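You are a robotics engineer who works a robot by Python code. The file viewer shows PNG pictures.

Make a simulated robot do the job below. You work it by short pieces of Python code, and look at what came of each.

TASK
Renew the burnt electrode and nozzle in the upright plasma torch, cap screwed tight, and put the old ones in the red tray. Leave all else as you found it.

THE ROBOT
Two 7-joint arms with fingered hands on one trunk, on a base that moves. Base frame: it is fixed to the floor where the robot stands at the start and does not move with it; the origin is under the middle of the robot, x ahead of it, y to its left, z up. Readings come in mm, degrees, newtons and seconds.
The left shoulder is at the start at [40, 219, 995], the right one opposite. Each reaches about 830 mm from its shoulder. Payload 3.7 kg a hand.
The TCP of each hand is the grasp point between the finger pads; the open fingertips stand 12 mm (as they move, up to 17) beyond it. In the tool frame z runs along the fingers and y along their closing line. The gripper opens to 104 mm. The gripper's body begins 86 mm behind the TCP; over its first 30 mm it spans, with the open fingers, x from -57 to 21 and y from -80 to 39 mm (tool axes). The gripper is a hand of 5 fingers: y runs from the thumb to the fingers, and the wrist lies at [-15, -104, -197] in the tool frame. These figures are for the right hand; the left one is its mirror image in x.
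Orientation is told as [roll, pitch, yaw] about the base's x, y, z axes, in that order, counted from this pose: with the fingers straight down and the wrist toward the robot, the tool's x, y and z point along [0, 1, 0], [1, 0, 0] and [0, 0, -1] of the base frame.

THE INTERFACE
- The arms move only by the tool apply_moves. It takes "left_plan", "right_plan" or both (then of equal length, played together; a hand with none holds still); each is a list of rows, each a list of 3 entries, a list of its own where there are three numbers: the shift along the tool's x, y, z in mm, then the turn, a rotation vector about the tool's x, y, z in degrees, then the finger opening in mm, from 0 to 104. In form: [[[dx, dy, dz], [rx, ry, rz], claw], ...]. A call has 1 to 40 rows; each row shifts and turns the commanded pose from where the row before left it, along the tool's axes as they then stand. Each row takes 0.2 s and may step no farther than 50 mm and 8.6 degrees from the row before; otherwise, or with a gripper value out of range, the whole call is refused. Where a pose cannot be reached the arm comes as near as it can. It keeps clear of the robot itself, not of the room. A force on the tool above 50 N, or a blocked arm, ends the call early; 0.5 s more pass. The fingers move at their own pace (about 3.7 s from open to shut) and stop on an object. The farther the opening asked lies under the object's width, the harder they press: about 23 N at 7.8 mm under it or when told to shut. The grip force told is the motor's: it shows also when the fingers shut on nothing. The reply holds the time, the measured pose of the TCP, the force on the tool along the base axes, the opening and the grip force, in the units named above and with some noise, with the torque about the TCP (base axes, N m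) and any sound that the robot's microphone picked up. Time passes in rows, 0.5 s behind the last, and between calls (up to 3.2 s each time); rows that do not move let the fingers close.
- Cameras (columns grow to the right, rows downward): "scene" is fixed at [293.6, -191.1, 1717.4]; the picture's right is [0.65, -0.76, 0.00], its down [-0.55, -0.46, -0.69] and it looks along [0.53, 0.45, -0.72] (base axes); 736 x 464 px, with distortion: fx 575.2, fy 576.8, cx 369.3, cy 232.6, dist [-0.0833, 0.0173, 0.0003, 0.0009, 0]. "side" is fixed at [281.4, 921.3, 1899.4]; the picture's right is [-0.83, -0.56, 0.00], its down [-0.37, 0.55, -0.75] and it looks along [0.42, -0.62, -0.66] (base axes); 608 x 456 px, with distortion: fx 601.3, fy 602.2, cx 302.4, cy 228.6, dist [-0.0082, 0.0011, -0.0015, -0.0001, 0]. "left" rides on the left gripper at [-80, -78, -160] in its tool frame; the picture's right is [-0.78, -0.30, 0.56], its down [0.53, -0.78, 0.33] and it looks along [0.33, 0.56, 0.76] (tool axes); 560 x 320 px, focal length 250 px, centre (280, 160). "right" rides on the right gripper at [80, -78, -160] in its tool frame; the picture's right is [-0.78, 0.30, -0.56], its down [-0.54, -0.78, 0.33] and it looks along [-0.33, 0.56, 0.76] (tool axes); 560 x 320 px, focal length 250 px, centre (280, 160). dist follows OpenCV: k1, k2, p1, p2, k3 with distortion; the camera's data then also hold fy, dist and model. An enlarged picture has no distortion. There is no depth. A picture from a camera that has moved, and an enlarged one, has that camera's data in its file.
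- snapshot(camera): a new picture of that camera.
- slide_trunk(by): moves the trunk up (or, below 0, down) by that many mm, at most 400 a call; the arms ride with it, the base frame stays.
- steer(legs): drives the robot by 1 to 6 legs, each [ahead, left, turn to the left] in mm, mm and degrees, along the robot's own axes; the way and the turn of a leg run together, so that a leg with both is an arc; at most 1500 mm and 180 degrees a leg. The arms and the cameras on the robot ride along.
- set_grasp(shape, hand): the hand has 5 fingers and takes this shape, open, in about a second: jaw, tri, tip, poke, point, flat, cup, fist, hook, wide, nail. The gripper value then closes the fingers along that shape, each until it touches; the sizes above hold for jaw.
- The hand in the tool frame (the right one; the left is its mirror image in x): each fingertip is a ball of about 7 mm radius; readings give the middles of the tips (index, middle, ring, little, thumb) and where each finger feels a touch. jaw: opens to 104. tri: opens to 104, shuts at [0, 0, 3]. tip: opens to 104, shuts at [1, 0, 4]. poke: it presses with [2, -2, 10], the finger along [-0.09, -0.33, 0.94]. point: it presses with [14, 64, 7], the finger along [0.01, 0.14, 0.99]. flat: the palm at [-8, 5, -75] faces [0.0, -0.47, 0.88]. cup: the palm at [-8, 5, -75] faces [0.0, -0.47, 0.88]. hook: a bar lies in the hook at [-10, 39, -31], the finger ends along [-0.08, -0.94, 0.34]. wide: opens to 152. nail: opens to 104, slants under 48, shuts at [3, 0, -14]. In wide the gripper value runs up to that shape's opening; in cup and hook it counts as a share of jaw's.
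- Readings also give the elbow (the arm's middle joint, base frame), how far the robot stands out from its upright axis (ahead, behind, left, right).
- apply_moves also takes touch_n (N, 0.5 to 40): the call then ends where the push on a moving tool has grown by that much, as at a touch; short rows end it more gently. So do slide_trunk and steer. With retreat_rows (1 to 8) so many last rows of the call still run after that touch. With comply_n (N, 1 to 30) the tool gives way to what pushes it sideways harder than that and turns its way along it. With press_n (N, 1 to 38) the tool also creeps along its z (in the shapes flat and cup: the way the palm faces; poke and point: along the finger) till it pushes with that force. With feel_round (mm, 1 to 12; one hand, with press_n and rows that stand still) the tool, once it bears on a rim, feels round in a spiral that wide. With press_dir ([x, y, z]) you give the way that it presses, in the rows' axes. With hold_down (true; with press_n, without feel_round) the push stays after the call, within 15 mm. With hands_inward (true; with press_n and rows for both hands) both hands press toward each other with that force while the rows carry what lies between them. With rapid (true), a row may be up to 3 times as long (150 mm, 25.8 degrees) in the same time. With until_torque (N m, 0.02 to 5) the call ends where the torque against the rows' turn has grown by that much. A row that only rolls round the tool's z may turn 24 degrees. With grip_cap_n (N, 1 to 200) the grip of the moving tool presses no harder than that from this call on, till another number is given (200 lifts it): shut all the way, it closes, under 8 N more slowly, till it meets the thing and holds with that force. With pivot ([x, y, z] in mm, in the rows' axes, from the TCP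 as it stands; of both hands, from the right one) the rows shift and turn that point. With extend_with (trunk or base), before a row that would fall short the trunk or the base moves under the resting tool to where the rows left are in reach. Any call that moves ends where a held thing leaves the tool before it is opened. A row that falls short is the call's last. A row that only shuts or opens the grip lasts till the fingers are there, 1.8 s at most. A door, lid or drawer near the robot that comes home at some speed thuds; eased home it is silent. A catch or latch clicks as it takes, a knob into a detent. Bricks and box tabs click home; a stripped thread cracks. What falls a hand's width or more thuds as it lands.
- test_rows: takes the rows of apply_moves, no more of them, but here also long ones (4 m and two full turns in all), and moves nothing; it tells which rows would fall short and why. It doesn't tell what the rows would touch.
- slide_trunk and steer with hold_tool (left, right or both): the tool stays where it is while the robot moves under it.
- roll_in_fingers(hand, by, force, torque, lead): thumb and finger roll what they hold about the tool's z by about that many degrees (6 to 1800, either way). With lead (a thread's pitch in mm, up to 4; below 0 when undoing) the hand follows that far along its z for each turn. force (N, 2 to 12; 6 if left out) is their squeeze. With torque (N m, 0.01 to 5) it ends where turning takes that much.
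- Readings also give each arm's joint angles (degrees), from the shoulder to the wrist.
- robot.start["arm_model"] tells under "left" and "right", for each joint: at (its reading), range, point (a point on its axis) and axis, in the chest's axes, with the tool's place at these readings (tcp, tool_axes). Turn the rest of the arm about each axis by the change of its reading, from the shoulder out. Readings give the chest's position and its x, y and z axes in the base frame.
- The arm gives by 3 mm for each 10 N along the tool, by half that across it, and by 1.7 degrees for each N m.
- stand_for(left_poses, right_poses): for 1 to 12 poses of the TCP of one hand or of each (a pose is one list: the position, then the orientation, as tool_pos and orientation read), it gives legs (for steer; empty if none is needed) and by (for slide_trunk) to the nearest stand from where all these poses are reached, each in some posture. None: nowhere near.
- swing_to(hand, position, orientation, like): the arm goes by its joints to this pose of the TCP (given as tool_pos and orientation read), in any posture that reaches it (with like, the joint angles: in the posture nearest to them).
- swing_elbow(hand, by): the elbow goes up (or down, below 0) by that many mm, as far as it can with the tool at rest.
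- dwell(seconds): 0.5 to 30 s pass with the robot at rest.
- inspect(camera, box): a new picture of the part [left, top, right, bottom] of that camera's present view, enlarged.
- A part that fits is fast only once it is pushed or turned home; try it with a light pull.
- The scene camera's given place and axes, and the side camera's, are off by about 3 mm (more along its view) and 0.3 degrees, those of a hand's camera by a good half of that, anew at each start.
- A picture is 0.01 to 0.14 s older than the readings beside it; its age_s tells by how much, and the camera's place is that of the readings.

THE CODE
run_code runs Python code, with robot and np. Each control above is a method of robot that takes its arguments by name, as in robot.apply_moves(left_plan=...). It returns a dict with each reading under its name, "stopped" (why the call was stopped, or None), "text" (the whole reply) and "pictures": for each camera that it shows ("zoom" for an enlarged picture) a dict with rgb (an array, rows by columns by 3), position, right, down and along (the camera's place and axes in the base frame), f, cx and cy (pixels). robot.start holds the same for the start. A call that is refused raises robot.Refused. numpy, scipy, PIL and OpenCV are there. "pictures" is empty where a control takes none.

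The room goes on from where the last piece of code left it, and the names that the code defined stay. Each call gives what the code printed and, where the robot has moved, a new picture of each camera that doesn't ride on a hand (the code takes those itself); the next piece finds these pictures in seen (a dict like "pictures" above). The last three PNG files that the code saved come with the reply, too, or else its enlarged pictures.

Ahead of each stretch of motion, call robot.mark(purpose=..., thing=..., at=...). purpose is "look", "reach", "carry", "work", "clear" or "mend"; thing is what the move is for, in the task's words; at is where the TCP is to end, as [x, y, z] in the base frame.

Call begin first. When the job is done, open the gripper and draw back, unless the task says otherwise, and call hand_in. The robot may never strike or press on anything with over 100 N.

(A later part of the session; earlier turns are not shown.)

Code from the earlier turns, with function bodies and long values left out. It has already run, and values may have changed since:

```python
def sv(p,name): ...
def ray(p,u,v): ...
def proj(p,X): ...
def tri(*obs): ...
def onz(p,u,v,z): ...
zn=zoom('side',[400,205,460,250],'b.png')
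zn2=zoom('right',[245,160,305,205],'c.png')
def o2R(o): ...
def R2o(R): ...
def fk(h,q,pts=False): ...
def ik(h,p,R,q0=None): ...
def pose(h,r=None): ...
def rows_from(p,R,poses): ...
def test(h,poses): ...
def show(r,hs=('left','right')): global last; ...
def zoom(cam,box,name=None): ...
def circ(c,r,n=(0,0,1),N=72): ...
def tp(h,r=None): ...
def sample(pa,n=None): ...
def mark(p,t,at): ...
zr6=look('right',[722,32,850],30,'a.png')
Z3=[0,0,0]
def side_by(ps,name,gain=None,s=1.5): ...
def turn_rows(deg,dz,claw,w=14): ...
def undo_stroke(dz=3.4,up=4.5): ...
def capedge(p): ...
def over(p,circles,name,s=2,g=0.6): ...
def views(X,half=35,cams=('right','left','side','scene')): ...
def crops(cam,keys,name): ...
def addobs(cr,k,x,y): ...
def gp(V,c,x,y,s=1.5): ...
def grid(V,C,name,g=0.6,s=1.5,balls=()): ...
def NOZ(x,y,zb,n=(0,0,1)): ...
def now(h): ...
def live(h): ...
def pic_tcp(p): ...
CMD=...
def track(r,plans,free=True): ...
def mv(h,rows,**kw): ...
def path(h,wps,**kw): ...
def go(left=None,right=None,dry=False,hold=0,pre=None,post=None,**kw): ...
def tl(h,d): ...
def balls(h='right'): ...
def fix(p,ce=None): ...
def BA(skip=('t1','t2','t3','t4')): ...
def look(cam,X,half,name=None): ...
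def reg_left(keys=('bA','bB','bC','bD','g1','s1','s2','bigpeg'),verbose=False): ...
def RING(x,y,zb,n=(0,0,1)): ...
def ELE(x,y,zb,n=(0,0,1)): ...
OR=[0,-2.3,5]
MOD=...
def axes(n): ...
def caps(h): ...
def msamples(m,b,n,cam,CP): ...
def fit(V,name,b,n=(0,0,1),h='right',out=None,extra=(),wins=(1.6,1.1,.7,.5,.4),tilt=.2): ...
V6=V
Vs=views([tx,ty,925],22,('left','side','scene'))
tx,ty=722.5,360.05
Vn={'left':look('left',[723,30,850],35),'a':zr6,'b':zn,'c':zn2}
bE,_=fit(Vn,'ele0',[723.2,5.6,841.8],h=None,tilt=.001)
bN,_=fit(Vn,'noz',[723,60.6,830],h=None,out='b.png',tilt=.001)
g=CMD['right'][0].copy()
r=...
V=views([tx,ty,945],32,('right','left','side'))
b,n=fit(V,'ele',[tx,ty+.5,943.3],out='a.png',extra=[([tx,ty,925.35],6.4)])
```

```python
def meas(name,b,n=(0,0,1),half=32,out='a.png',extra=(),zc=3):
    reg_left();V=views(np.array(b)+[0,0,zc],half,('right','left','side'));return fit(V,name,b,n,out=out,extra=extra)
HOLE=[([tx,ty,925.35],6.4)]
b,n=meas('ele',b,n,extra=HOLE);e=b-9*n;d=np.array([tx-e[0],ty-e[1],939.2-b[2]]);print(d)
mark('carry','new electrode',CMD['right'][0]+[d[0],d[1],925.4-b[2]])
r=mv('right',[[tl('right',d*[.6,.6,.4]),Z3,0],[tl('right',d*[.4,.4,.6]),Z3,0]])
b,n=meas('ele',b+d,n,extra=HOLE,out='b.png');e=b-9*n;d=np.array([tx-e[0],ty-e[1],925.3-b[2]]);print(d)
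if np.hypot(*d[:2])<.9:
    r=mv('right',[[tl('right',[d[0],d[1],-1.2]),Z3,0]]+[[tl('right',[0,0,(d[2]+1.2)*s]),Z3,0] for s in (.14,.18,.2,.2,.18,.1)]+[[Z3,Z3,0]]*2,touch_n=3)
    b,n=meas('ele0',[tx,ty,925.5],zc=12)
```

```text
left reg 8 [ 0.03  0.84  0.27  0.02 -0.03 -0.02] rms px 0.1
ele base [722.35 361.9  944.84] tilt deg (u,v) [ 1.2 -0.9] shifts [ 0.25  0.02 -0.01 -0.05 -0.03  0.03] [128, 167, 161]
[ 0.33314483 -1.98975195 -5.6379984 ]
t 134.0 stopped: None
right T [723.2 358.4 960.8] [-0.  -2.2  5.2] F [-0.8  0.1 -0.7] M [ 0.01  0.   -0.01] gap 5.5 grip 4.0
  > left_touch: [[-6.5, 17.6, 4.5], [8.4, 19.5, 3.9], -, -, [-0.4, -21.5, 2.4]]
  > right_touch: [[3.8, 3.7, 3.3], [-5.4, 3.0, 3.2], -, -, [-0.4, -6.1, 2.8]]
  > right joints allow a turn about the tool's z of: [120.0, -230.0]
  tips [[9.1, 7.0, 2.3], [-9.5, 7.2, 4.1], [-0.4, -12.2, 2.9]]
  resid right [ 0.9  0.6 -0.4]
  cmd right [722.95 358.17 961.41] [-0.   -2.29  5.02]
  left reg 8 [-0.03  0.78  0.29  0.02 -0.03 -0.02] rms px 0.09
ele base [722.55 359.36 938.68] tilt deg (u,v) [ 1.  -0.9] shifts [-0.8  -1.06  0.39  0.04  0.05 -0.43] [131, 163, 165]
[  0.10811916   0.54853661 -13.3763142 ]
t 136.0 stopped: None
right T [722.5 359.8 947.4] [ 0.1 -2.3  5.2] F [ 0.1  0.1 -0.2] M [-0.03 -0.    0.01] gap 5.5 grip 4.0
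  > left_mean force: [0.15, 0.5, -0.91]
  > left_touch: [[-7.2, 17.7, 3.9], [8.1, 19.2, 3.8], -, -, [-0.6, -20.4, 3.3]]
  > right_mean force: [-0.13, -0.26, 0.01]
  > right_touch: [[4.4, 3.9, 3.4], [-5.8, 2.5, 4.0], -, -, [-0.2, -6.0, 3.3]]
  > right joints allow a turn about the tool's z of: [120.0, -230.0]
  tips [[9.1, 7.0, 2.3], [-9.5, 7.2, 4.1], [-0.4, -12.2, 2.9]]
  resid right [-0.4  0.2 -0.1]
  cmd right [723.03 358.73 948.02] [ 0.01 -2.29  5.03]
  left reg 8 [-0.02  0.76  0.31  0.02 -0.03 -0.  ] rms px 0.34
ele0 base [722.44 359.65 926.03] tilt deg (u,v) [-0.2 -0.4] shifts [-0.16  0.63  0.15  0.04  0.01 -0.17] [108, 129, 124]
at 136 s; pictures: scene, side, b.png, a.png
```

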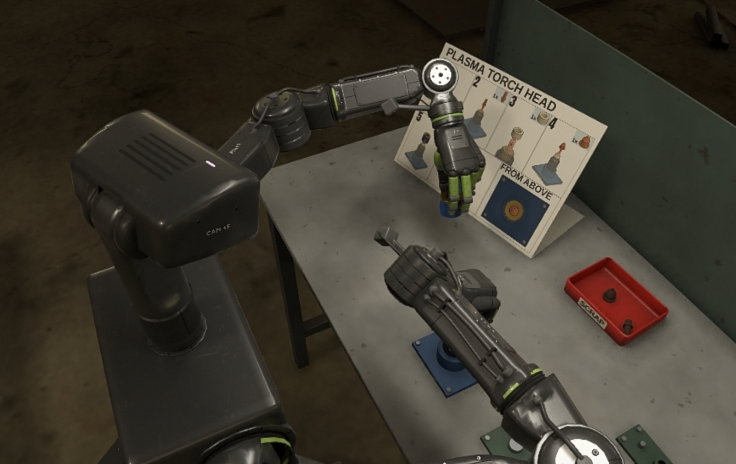

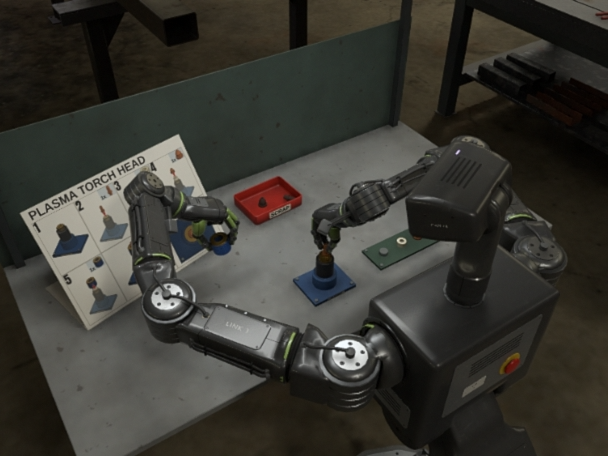

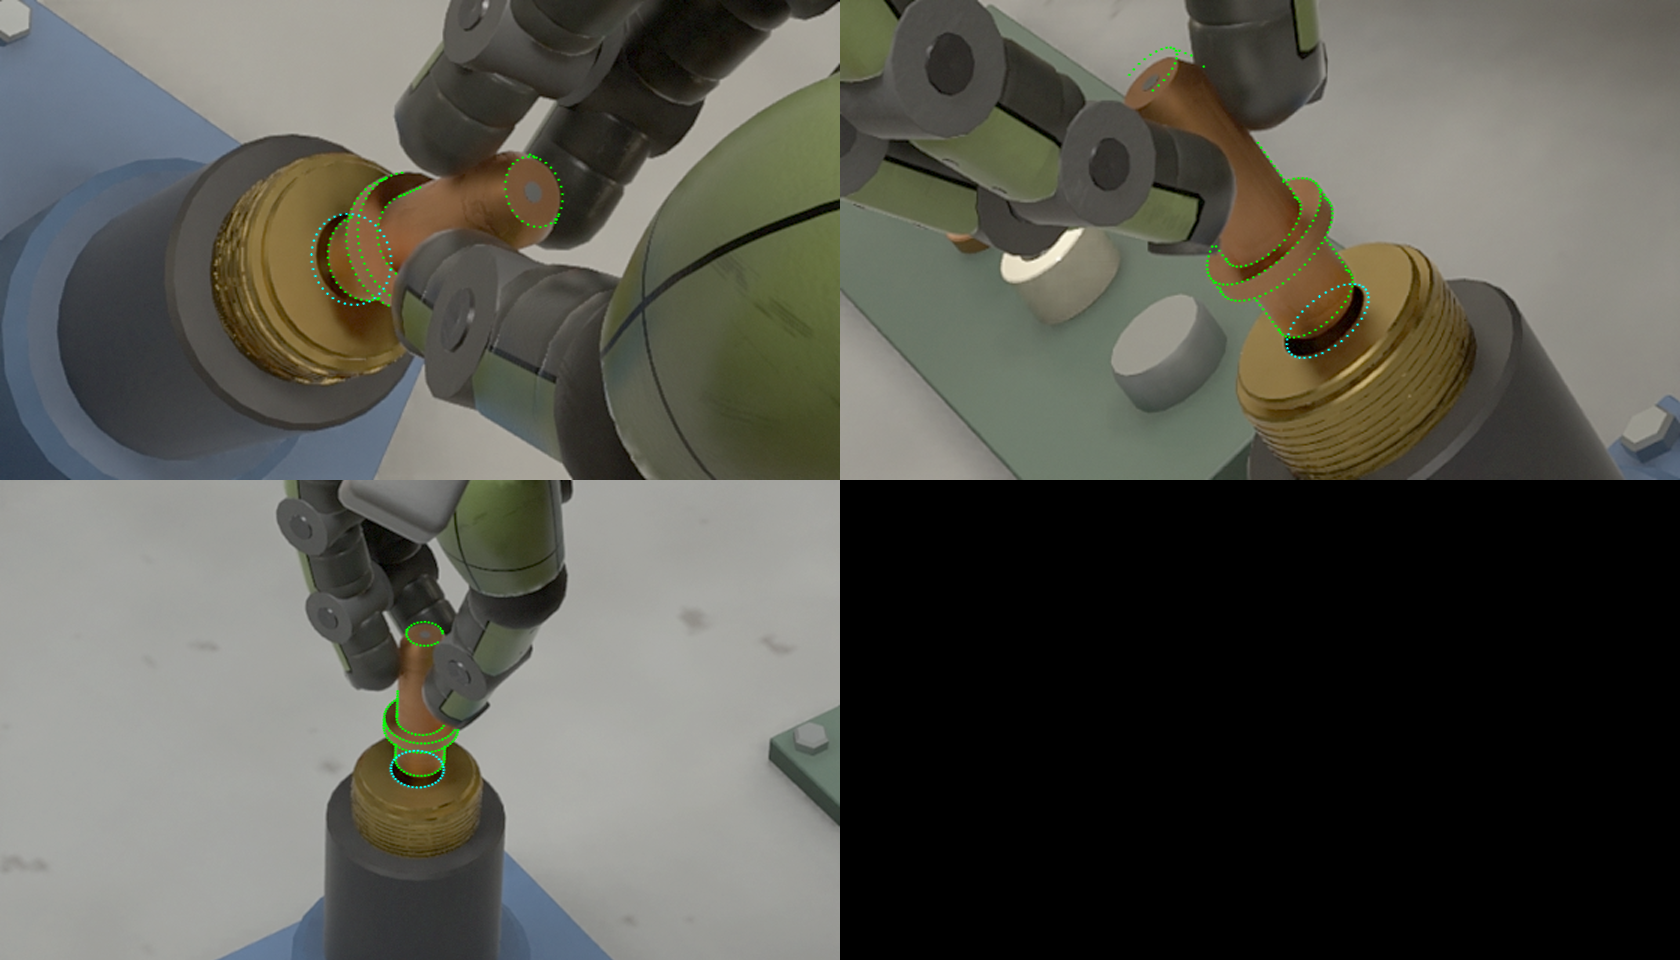

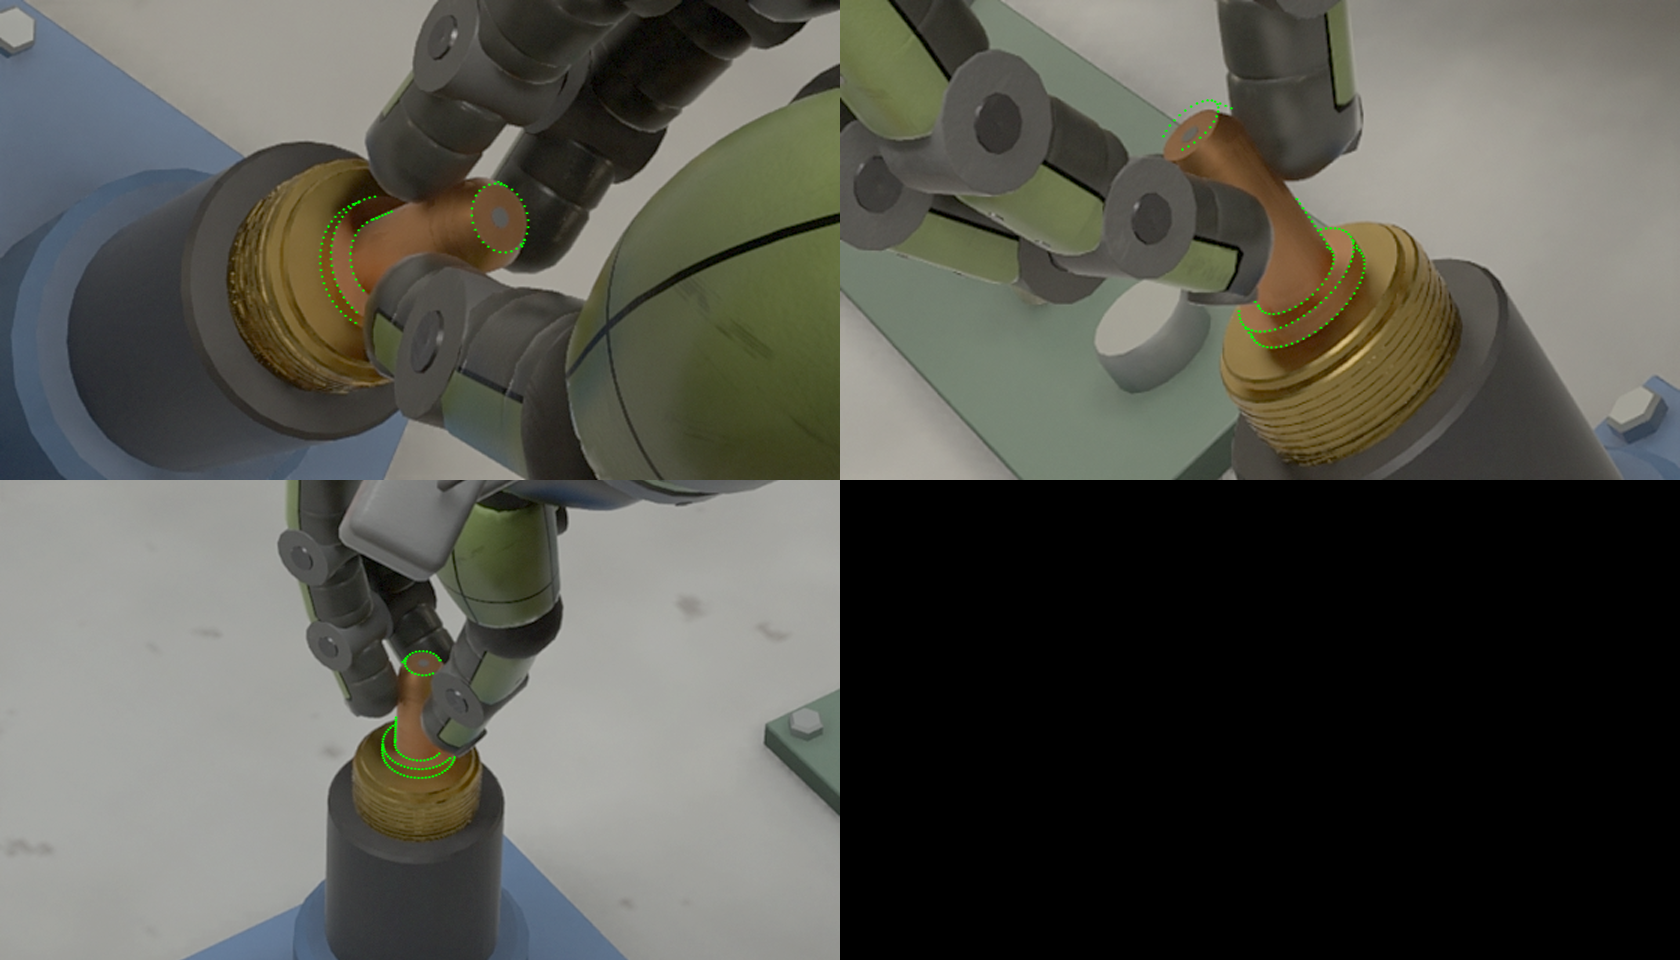

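```python
for k in('ele','ele0'):
    MOD[k]['prof'][-2:]=[(5.9,26.2),(4.3,29.2)];MOD[k]['circ'][-1]=(4.3,29.2)
mark('work','new electrode',CMD['right'][0]+[0,0,-1.5])
r=mv('right',[[tl('right',[0,0.2,-1.5]),Z3,0],[Z3,Z3,0],[Z3,Z3,0]])
Vr=views([723,115.6,838],25,('left','side'));bR,_=fit(Vr,'ring',[723.3,115.7,830],h=None,tilt=.001)
p=CMD['right'][0].copy();mark('clear','new electrode',p+[0,0,35])
r=mv('right',[[Z3,Z3,26]])
g=np.array([bR[0]+.4,bR[1]-1.5,843.1])
mark('reach','swirl ring',g)
r=go(right=path('right',[(p+[0,0,36],OR,30,14),([tx,ty-40,988],OR,36),([723,130,915],OR,36),(g+[0,0,36],OR,36,20),(g,OR,36,12)]),hold=3)
reg_left();Ve=views([tx,ty,940],26,('left','side','scene'));be,ne=fit(Ve,'ele0',[tx,ty,925.4],h=None,out='b.png')
V=views(bR+[0,0,11.5],30,('right','left','side'));print(np.round(balls(),1));grid(V,RING(*bR),'a.png',balls=balls())
```

```text
t 136.7 stopped: None
right T [722.1 359.5 947.5] [-0.  -2.3  5.2] F [ 0.1 -0.5  0.8] M [-0.02 -0.04  0.02] gap 5.4 grip 4.1
  > left_mean force: [0.22, -0.34, -0.84]
  > left_touch: [[-6.7, 17.9, 3.4], [8.1, 18.9, 2.9], -, -, [0.2, -20.7, 3.0]]
  > right_mean force: [0.03, 0.06, 0.26]
  > right_touch: [[3.1, 3.8, 3.0], [-5.1, 3.2, 4.1], -, -, [0.5, -6.0, 2.9]]
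  > right joints allow a turn about the tool's z of: [120.0, -240.0]
  tips [[9.1, 7.0, 2.3], [-9.5, 7.2, 4.1], [-0.4, -12.2, 2.9]]
  resid right [-0.6  0.5  1. ]
  cmd right [722.98 358.97 946.59] [ 0.01 -2.29  5.05]
ring base [723.36 116.12 829.92] tilt deg (u,v) [-0.  0.] shifts [ 0.04  0.01  0.   -0.04] [82, 205]
t 138.0 stopped: None
right T [722.  359.5 947.2] [-0.  -2.2  5.2] F [ 0.4 -0.4  0.2] M [ 0.02 -0.    0.01] gap 27.5 grip 0.2
  > left_mean force: [0.2, 0.0, -0.7]
  > left_touch: [[-6.9, 17.9, 3.9], [8.7, 18.8, 3.6], -, -, [0.4, -21.6, 3.1]]
  > right_mean force: [0.2, -0.02, 0.12]
  > right joints allow a turn about the tool's z of: [120.0, -240.0]
  tips [[9.5, 19.0, 2.2], [-8.1, 19.6, 4.1], [0.0, -21.0, 3.0]]
  resid right [-0.6  0.5  0.6]
  cmd right [722.94 359.   946.64] [ 0.01 -2.29  5.06]
t 143.0 stopped: None
right T [723.9 115.  842. ] [ 0.1 -2.3  5.2] F [0.2 0.3 0.6] M [ 0.   -0.03  0.  ] gap 36.4 grip 0.1
  > left_mean force: [0.27, 0.05, -0.77]
  > left_touch: [[-7.7, 18.0, 4.9], [7.8, 18.9, 3.6], -, -, [0.2, -21.5, 3.3]]
  > right_mean force: [0.02, -0.13, 0.16]
  > right joints allow a turn about the tool's z of: [110.0, -220.0]
  resid right [ 0.1 -0.  -0.1]
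  cmd right [723.78 114.62 843.09] [ 0.01 -2.3   5.01]
  left reg 8 [-0.47 -0.17  1.06 -0.02  0.   -0.01] rms px 0.08
ele0 base [722.19 360.18 925.35] tilt deg (u,v) [-0.2  0.2] shifts [ 0.05  0.08  0.04 -0.16 -0.11 -0.01] [204, 204, 204]
[[748.7 125.9 840.9]
 [749.8 108.6 840.1]
 [698.1 112.4 838.5]]
at 143 s; pictures: scene, side, b.png, a.png
```

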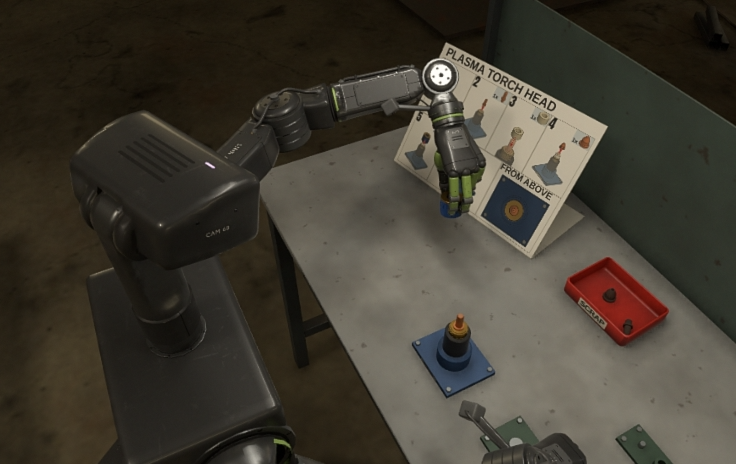

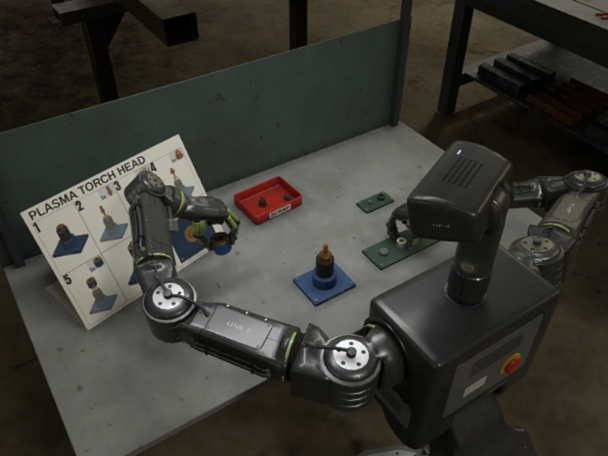

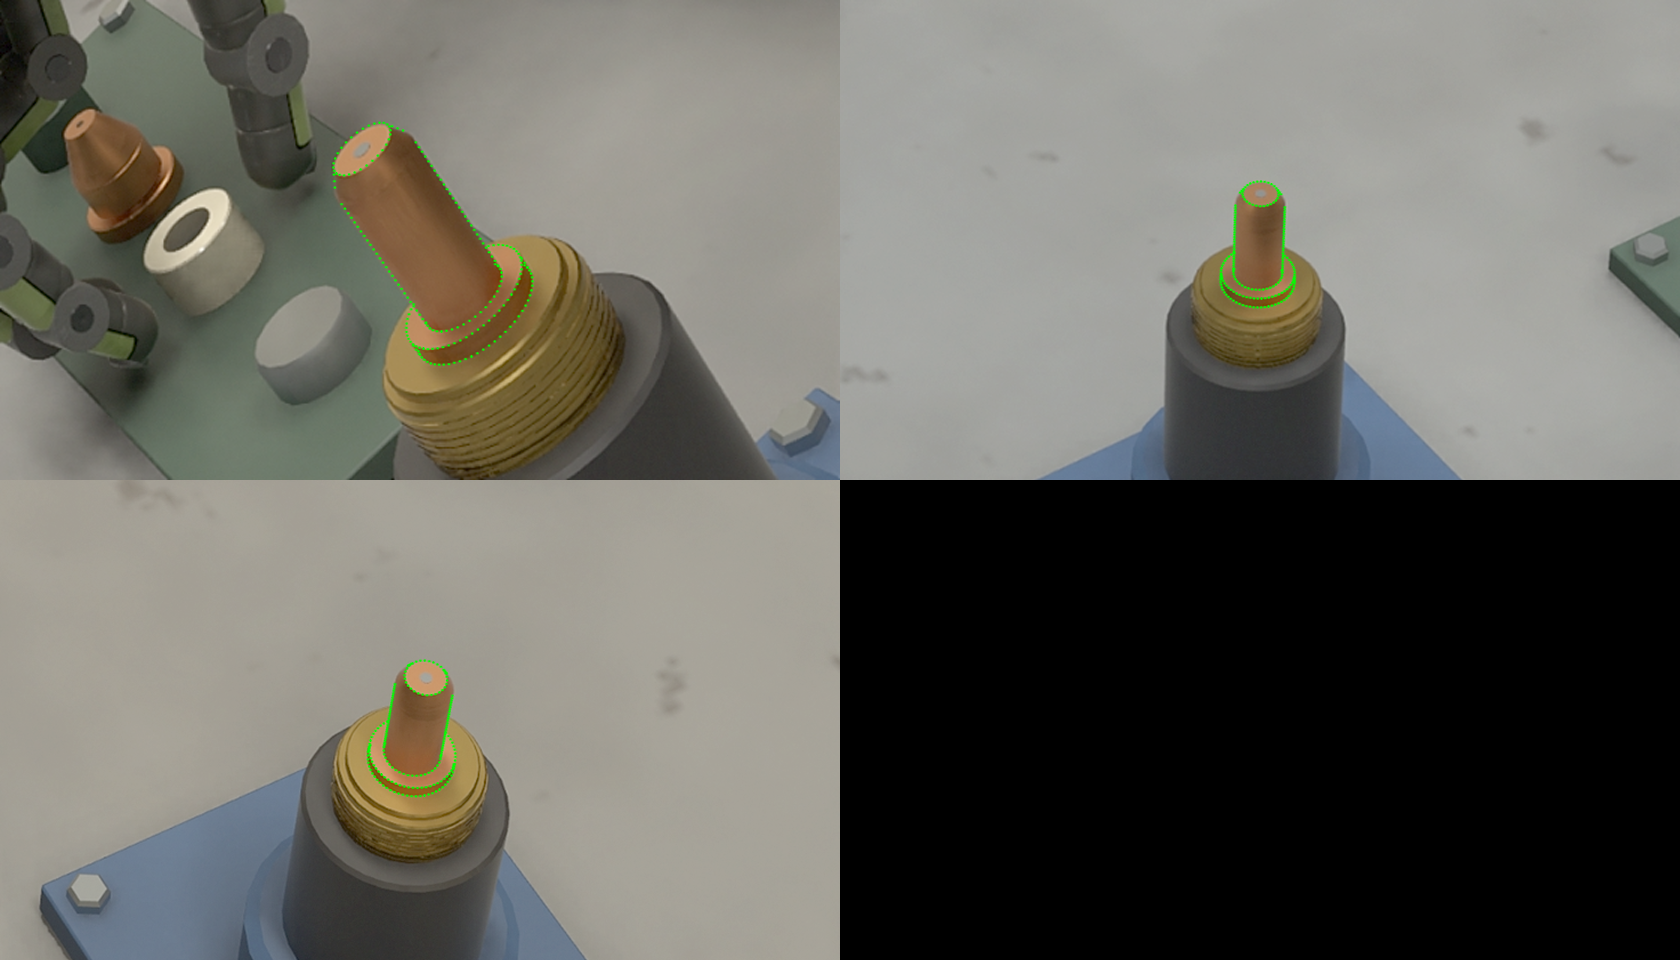

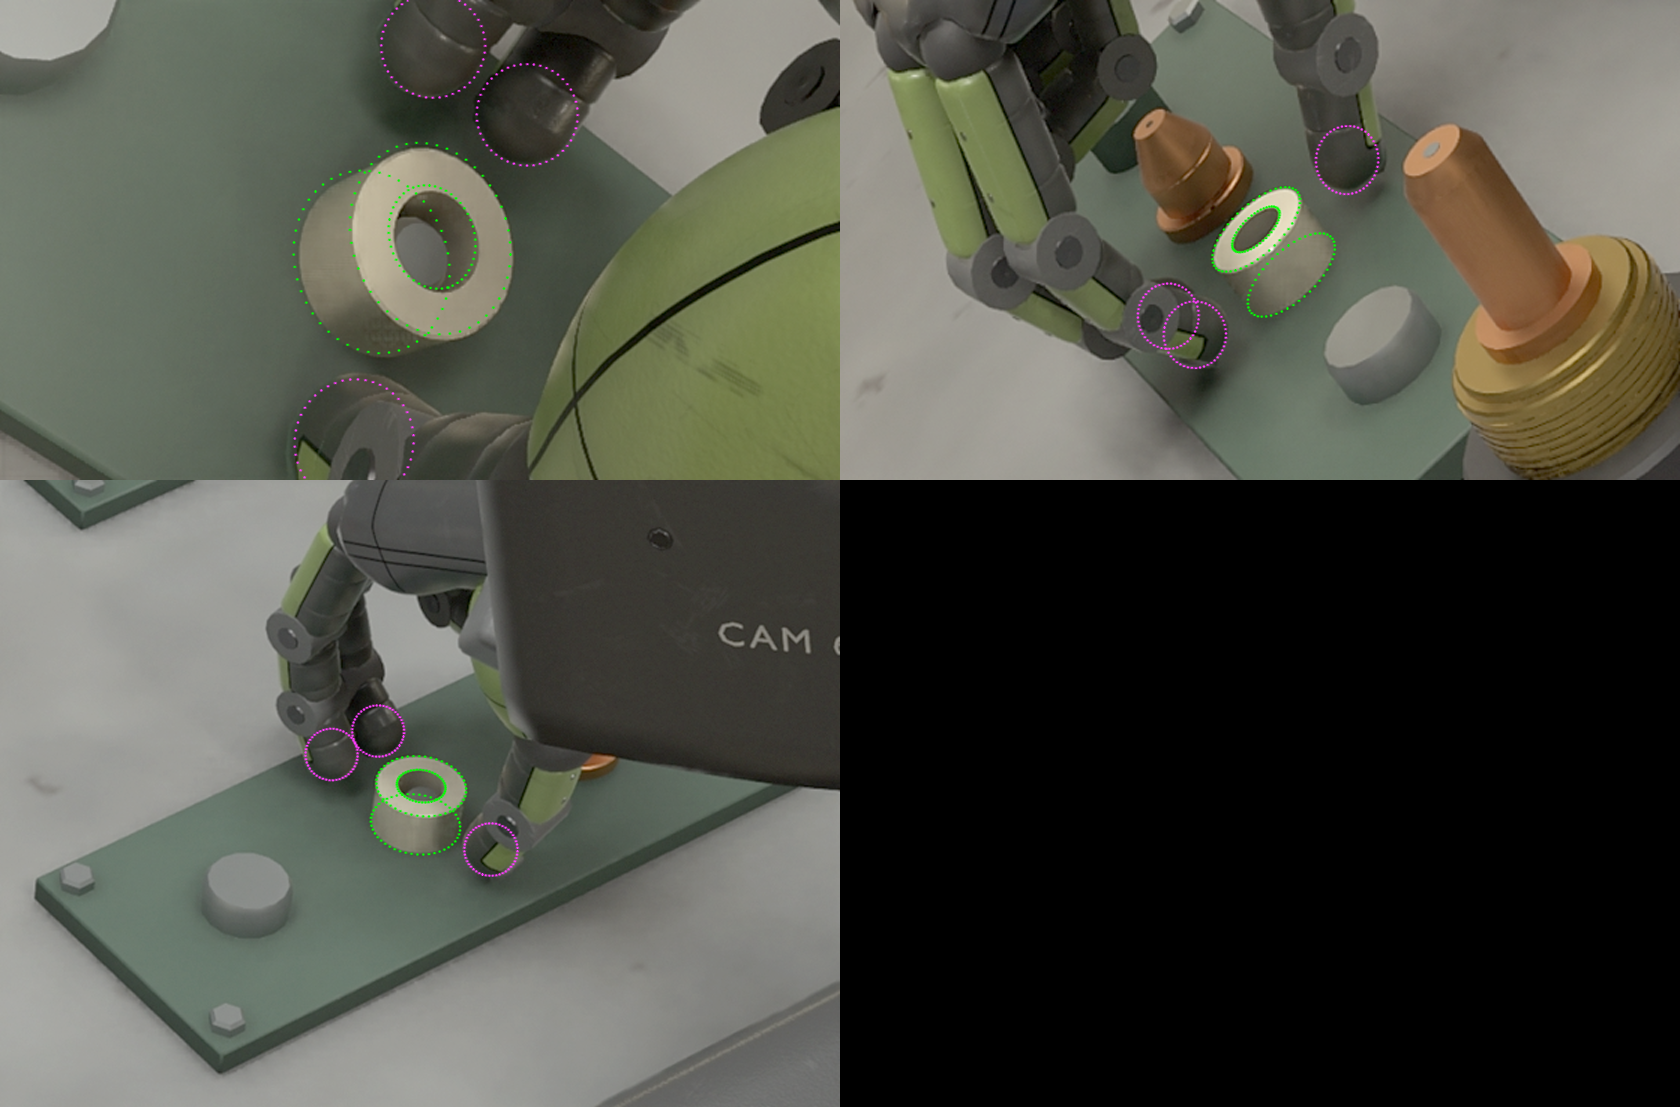

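```python
mark('reach','swirl ring',g)
r=mv('right',[[Z3,Z3,0],[Z3,Z3,0]],grip_cap_n=6)
assert r['right_touch'] and 14<r['right_finger_gap']<23
g=CMD['right'][0].copy()
mark('carry','swirl ring',[722.4,359.2,941])
r=go(right=path('right',[(g+[0,0,16],OR,0,6),(g+[0,3,45],OR,0,18),([tx,ty-60,992],OR,0),([722.4,359.2,990],OR,0,22),([722.4,359.2,971.5],OR,0,9)]),hold=3)
TIP=[([be[0],be[1],954.55],4.3),([be[0],be[1],928.35],8.9)]
b,n=meas('ring',[722.3,360,959],extra=TIP,zc=-3)
```

```text
t 145.1 stopped: None
right T [724.  114.9 841.8] [ 0.1 -2.3  5.2] F [-0.4  0.1 -0.9] M [ 0.02  0.02 -0.05] gap 18.7 grip 4.4
  > left_mean force: [-0.19, -0.11, -0.61]
  > left_touch: [[-6.8, 18.4, 3.9], [7.9, 19.0, 4.3], -, -, [0.5, -21.1, 3.1]]
  > right_mean force: [-0.15, 0.15, 0.33]
  > right_touch: [[6.0, 9.5, 4.4], [-5.7, 9.4, 2.8], -, -, [0.1, -11.9, 2.5]]
  > right joints allow a turn about the tool's z of: [110.0, -220.0]
  tips [[10.0, 14.4, 4.1], [-8.1, 15.4, 2.4], [0.2, -17.6, 3.2]]
  resid right [ 0.1 -0.1 -0.3]
  cmd right [723.79 114.61 843.07] [ 0.01 -2.3   5.03]
t 150.5 stopped: None
right T [722.3 360.3 971.6] [-0.  -2.3  5.2] F [-0.2  0.7  0.1] M [-0.02 -0.04  0.01] gap 17.1 grip 4.2
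  > left_mean force: [-0.14, -0.05, -0.71]
  > left_touch: [[-7.3, 18.5, 4.2], [7.2, 18.8, 3.7], -, -, [0.0, -21.1, 2.3]]
  > right_mean force: [0.29, 0.05, -0.07]
  > right_touch: [[6.6, 9.4, 4.0], [-5.4, 9.7, 2.6], -, -, [-0.2, -12.0, 3.0]]
  > right joints allow a turn about the tool's z of: [120.0, -230.0]
  resid right [0.8 0.8 0.1]
  cmd right [722.46 359.26 971.51] [ 0.   -2.3   5.01]
  left reg 8 [ 0.02  0.7   0.29  0.01 -0.04 -0.01] rms px 0.09
ring base [722.72 359.83 958.01] tilt deg (u,v) [-1.2 -1.1] shifts [-0.62 -0.77  0.16 -0.04 -0.02 -0.16] [125, 129, 112]
at 150 s; pictures: scene, side, a.png
```

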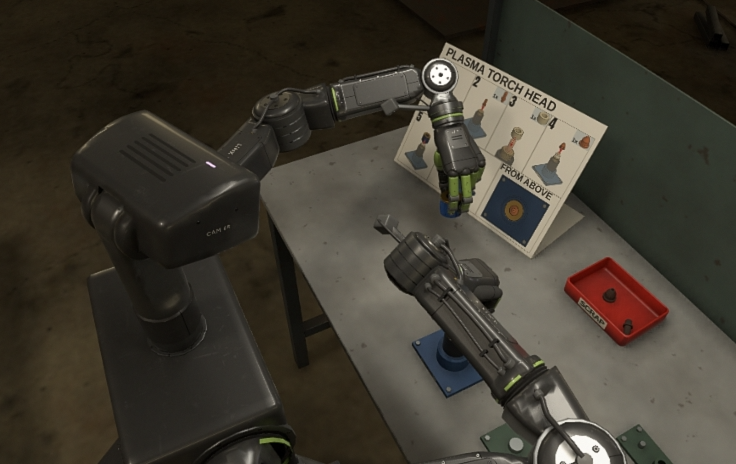

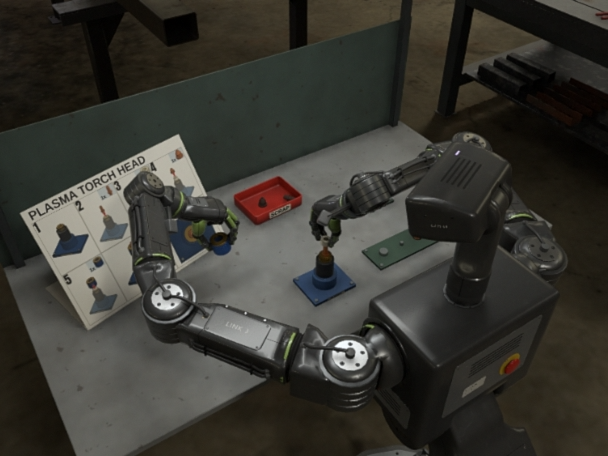

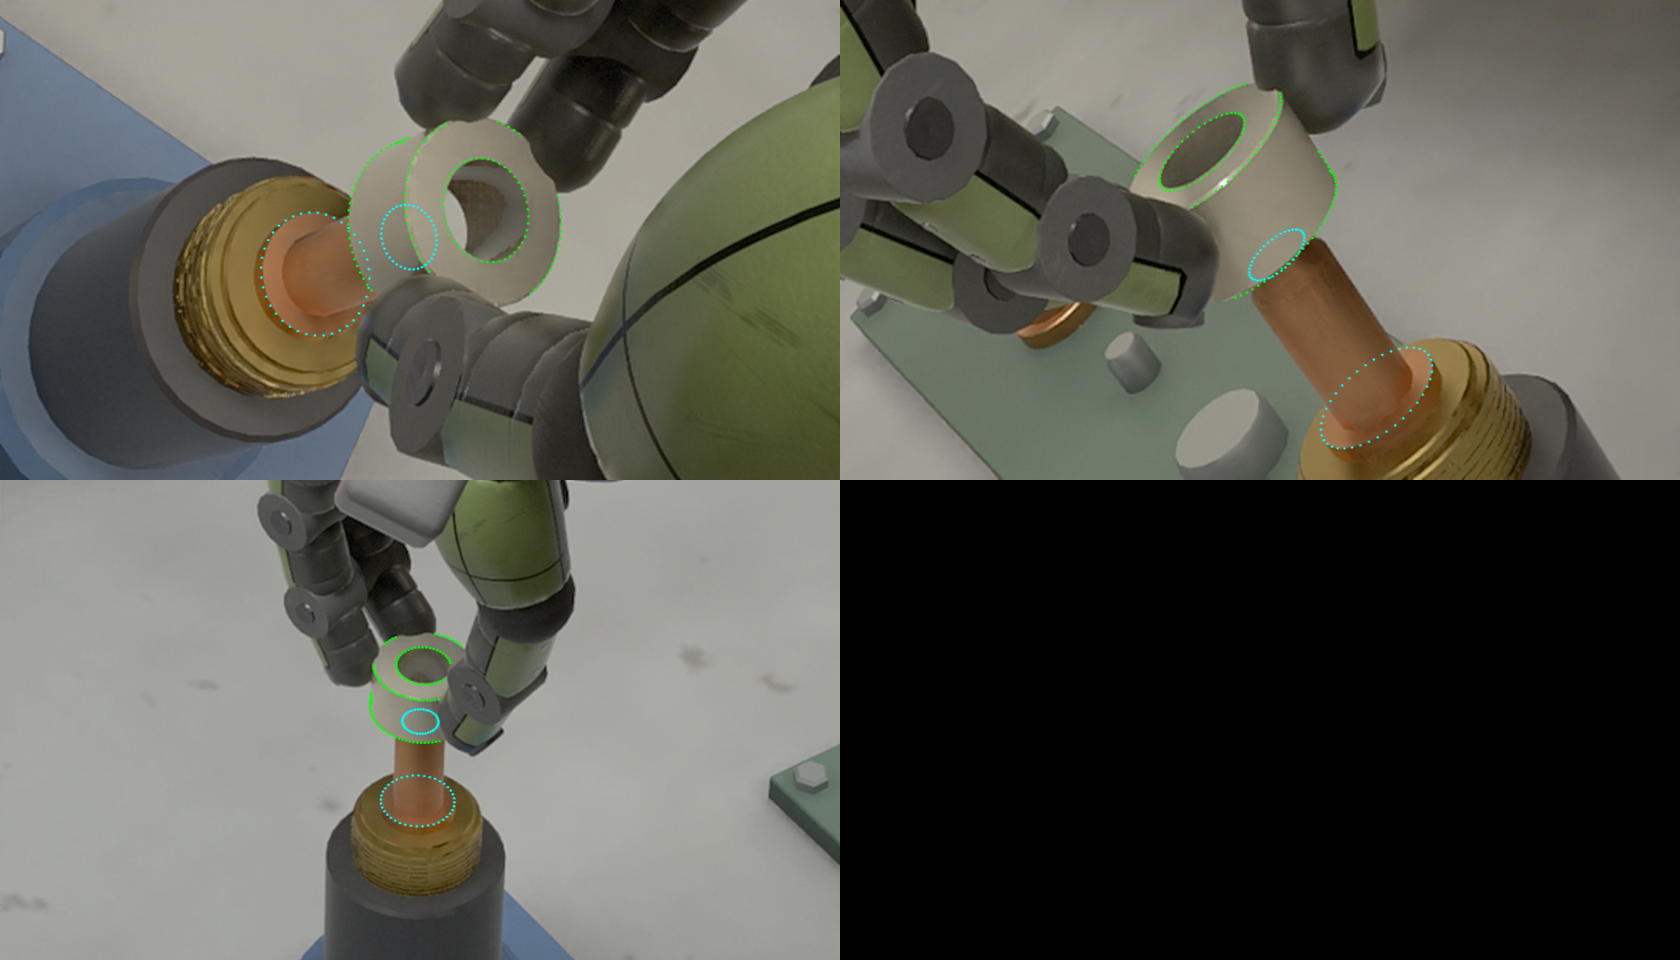

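```python
e=b+6*n;d=np.array([722.35-e[0],360.1-e[1],928.0-b[2]]);print(d)
mark('carry','swirl ring',CMD['right'][0]+d)
ss=np.array([2.5,3,3.5,4,4,4,3.5,2.5,1.2]);ss/=ss.sum()
r=mv('right',[[tl('right',[d[0],d[1],-1.5]),Z3,0]]+[[tl('right',[0,0,(d[2]+1.5)*s]),Z3,0] for s in ss]+[[Z3,Z3,0]]*2,touch_n=3)
b,n=meas('ring',[722.35,360.1,b[2]+CMD['right'][0][2]-971.5],zc=10)
pk=look('left',[tx,ty-30,975],60);pk2=look('scene',[tx,ty-30,975],70);grid({'a':pk,'b':pk2},[],'b.png')
```

```text
[ -0.24459445   0.38697662 -30.01481997]
t 153.0 stopped: None
right T [721.8 359.8 942. ] [ 0.1 -2.3  4.7] F [-0.1 -0.3  1.1] M [-0.05  0.01 -0.03] gap 17.1 grip 4.1
  > left_mean force: [0.19, -0.05, -0.87]
  > left_touch: [[-7.2, 18.7, 4.2], [8.1, 18.5, 4.1], -, -, [-0.2, -20.9, 3.4]]
  > right_mean force: [-0.15, -0.09, 0.49]
  > right_touch: [[6.0, 9.4, 3.5], [-6.7, 9.8, 2.8], -, -, [0.2, -12.8, 3.6]]
  > right joints allow a turn about the tool's z of: [120.0, -240.0]
  tips [[10.0, 14.4, 4.1], [-8.1, 15.4, 2.4], [0.2, -17.6, 3.2]]
  resid right [-0.1 -0.4  0.3]
  cmd right [722.21 359.62 941.52] [ 0.01 -2.3   4.99]
  left reg 7 [ 0.1   0.72  0.19  0.01 -0.04 -0.01] rms px 0.08
ring base [722.02 360.25 928.56] tilt deg (u,v) [-1.6  0.9] shifts [ 0.17  0.87  0.08  0.02 -0.02 -0.09] [123, 118, 111]
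at 153 s; pictures: scene, side, a.png, b.png
```

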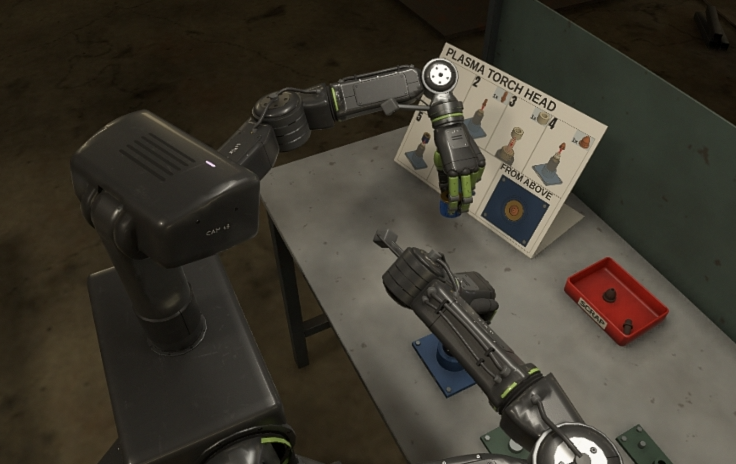

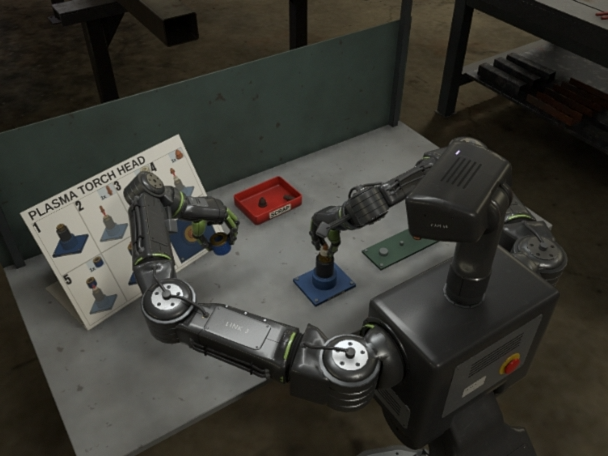

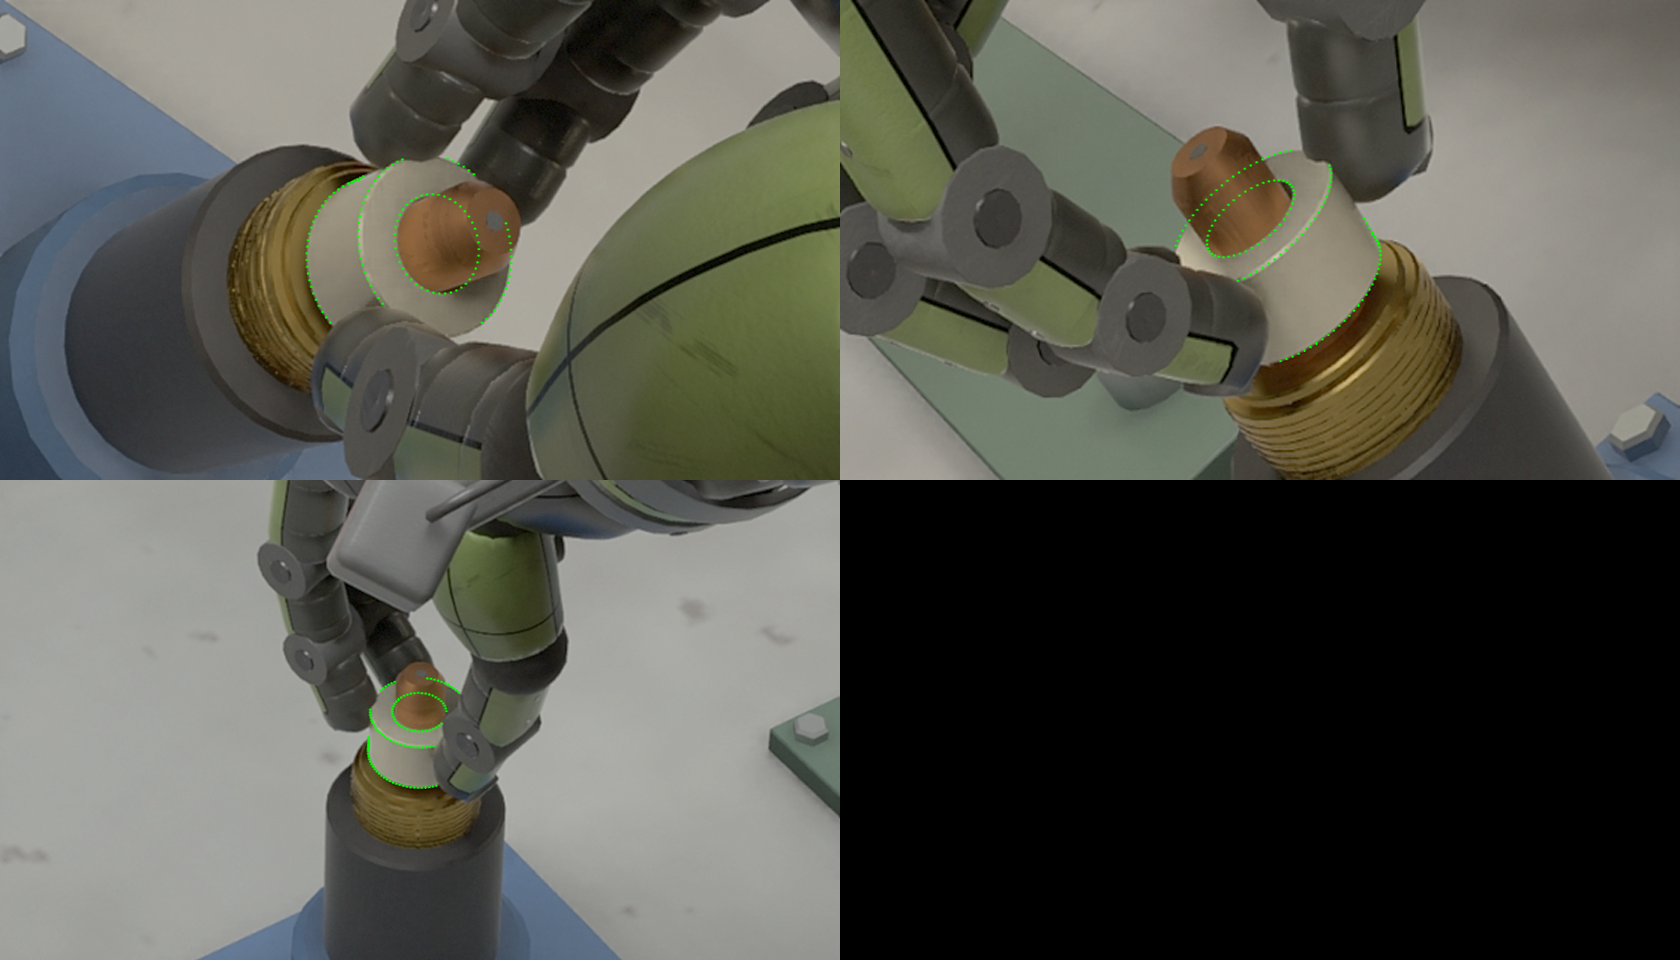

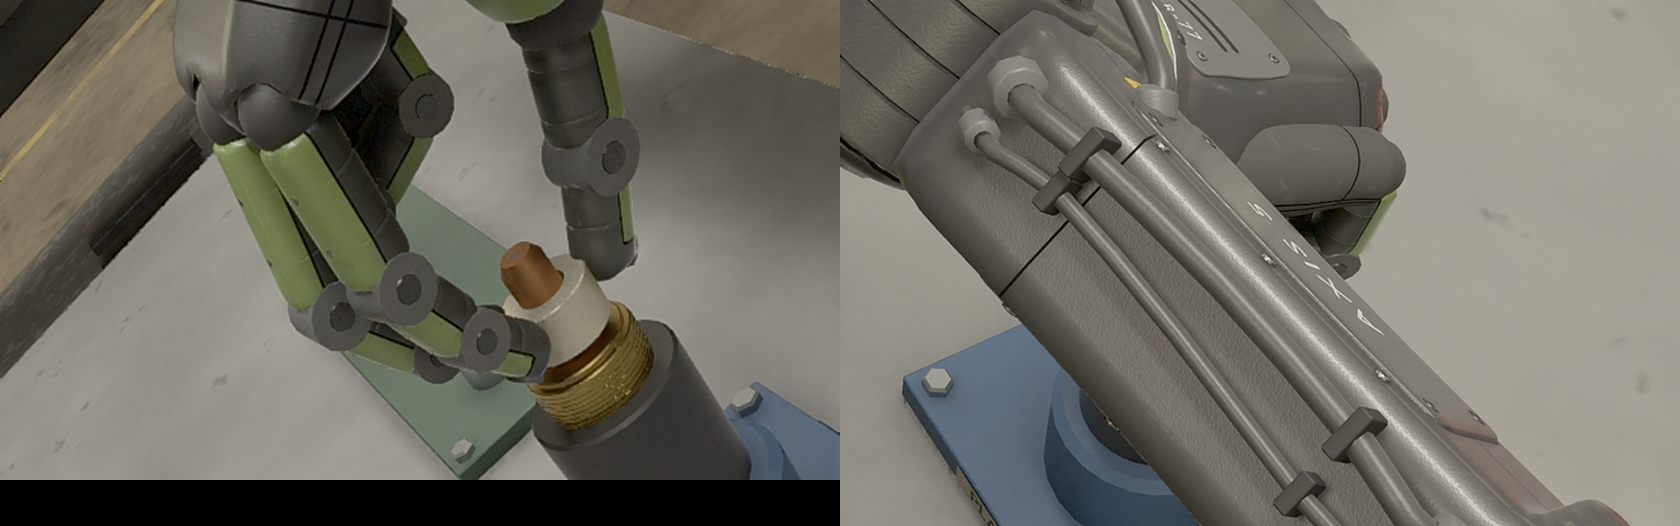

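```python
p=CMD['right'][0].copy();mark('clear','swirl ring',p+[0,0,40])
r=mv('right',[[Z3,Z3,35]])
g=np.array([bN[0]+.2,bN[1]-1.2,845.9])
mark('reach','new nozzle',g)
r=go(right=path('right',[(p+[0,0,40],OR,34,14),([tx,ty-40,988],OR,34),([723,80,915],OR,33),(g+[0,0,38],OR,33,20),(g,OR,33,12)]),hold=3)
reg_left();Ve=views([tx,ty,940],26,('left','side','scene'));br,nr=fit(Ve,'ring',[tx,ty,928.4],h=None,out='b.png')
V=views(bN+[0,0,11.5],26,('right','left'));print(np.round(balls(),1));grid(V,NOZ(*bN),'a.png',balls=[x+[0,1.1,-.3] for x in balls()],s=1.7)
```

```text
t 154.4 stopped: None
right T [721.9 359.9 941.9] [ 0.1 -2.3  4.7] F [-1.2  1.   0.9] M [-0.    0.01 -0.02] gap 34.9 grip 0.0
  > left_mean force: [0.18, -0.06, -0.61]
  > left_touch: [[-5.9, 18.4, 3.7], [7.9, 18.9, 3.6], -, -, [0.4, -21.6, 2.9]]
  > right_mean force: [0.05, -0.06, 0.39]
  > right joints allow a turn about the tool's z of: [120.0, -240.0]
  tips [[8.3, 24.9, 4.2], [-9.3, 25.0, 4.0], [0.1, -26.2, 3.4]]
  resid right [-0.  -0.3  0.2]
  cmd right [722.2  359.6  941.54] [ 0.01 -2.3   4.97]
t 159.7 stopped: None
right T [721.3  60.4 844.3] [ 0.2 -2.3  4.7] F [0.1 0.2 0.4] M [ 0.05  0.   -0.01] gap 32.8 grip 0.0
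  > left_mean force: [-0.2, -0.12, -0.81]
  > left_touch: [[-6.2, 17.5, 3.7], [8.3, 18.8, 4.1], -, -, [-0.1, -20.7, 3.6]]
  > right_mean force: [0.02, -0.2, -0.31]
  > right joints allow a turn about the tool's z of: [120.0, -210.0]
  resid right [-1.8  0.4 -0.9]
  cmd right [723.34  59.16 845.83] [ 0.01 -2.3   4.98]
  left reg 7 [-0.54 -0.42  1.2  -0.04  0.01 -0.01] rms px 0.1
ring base [721.8  360.46 928.35] tilt deg (u,v) [-0.1  0.3] shifts [ 0.01  0.1   0.07 -0.12 -0.13 -0.03] [189, 191, 189]
[[747.2  69.1 842.7]
 [748.2  52.1 843.7]
 [699.4  57.1 841.9]]
at 160 s; pictures: scene, side, b.png, a.png
```

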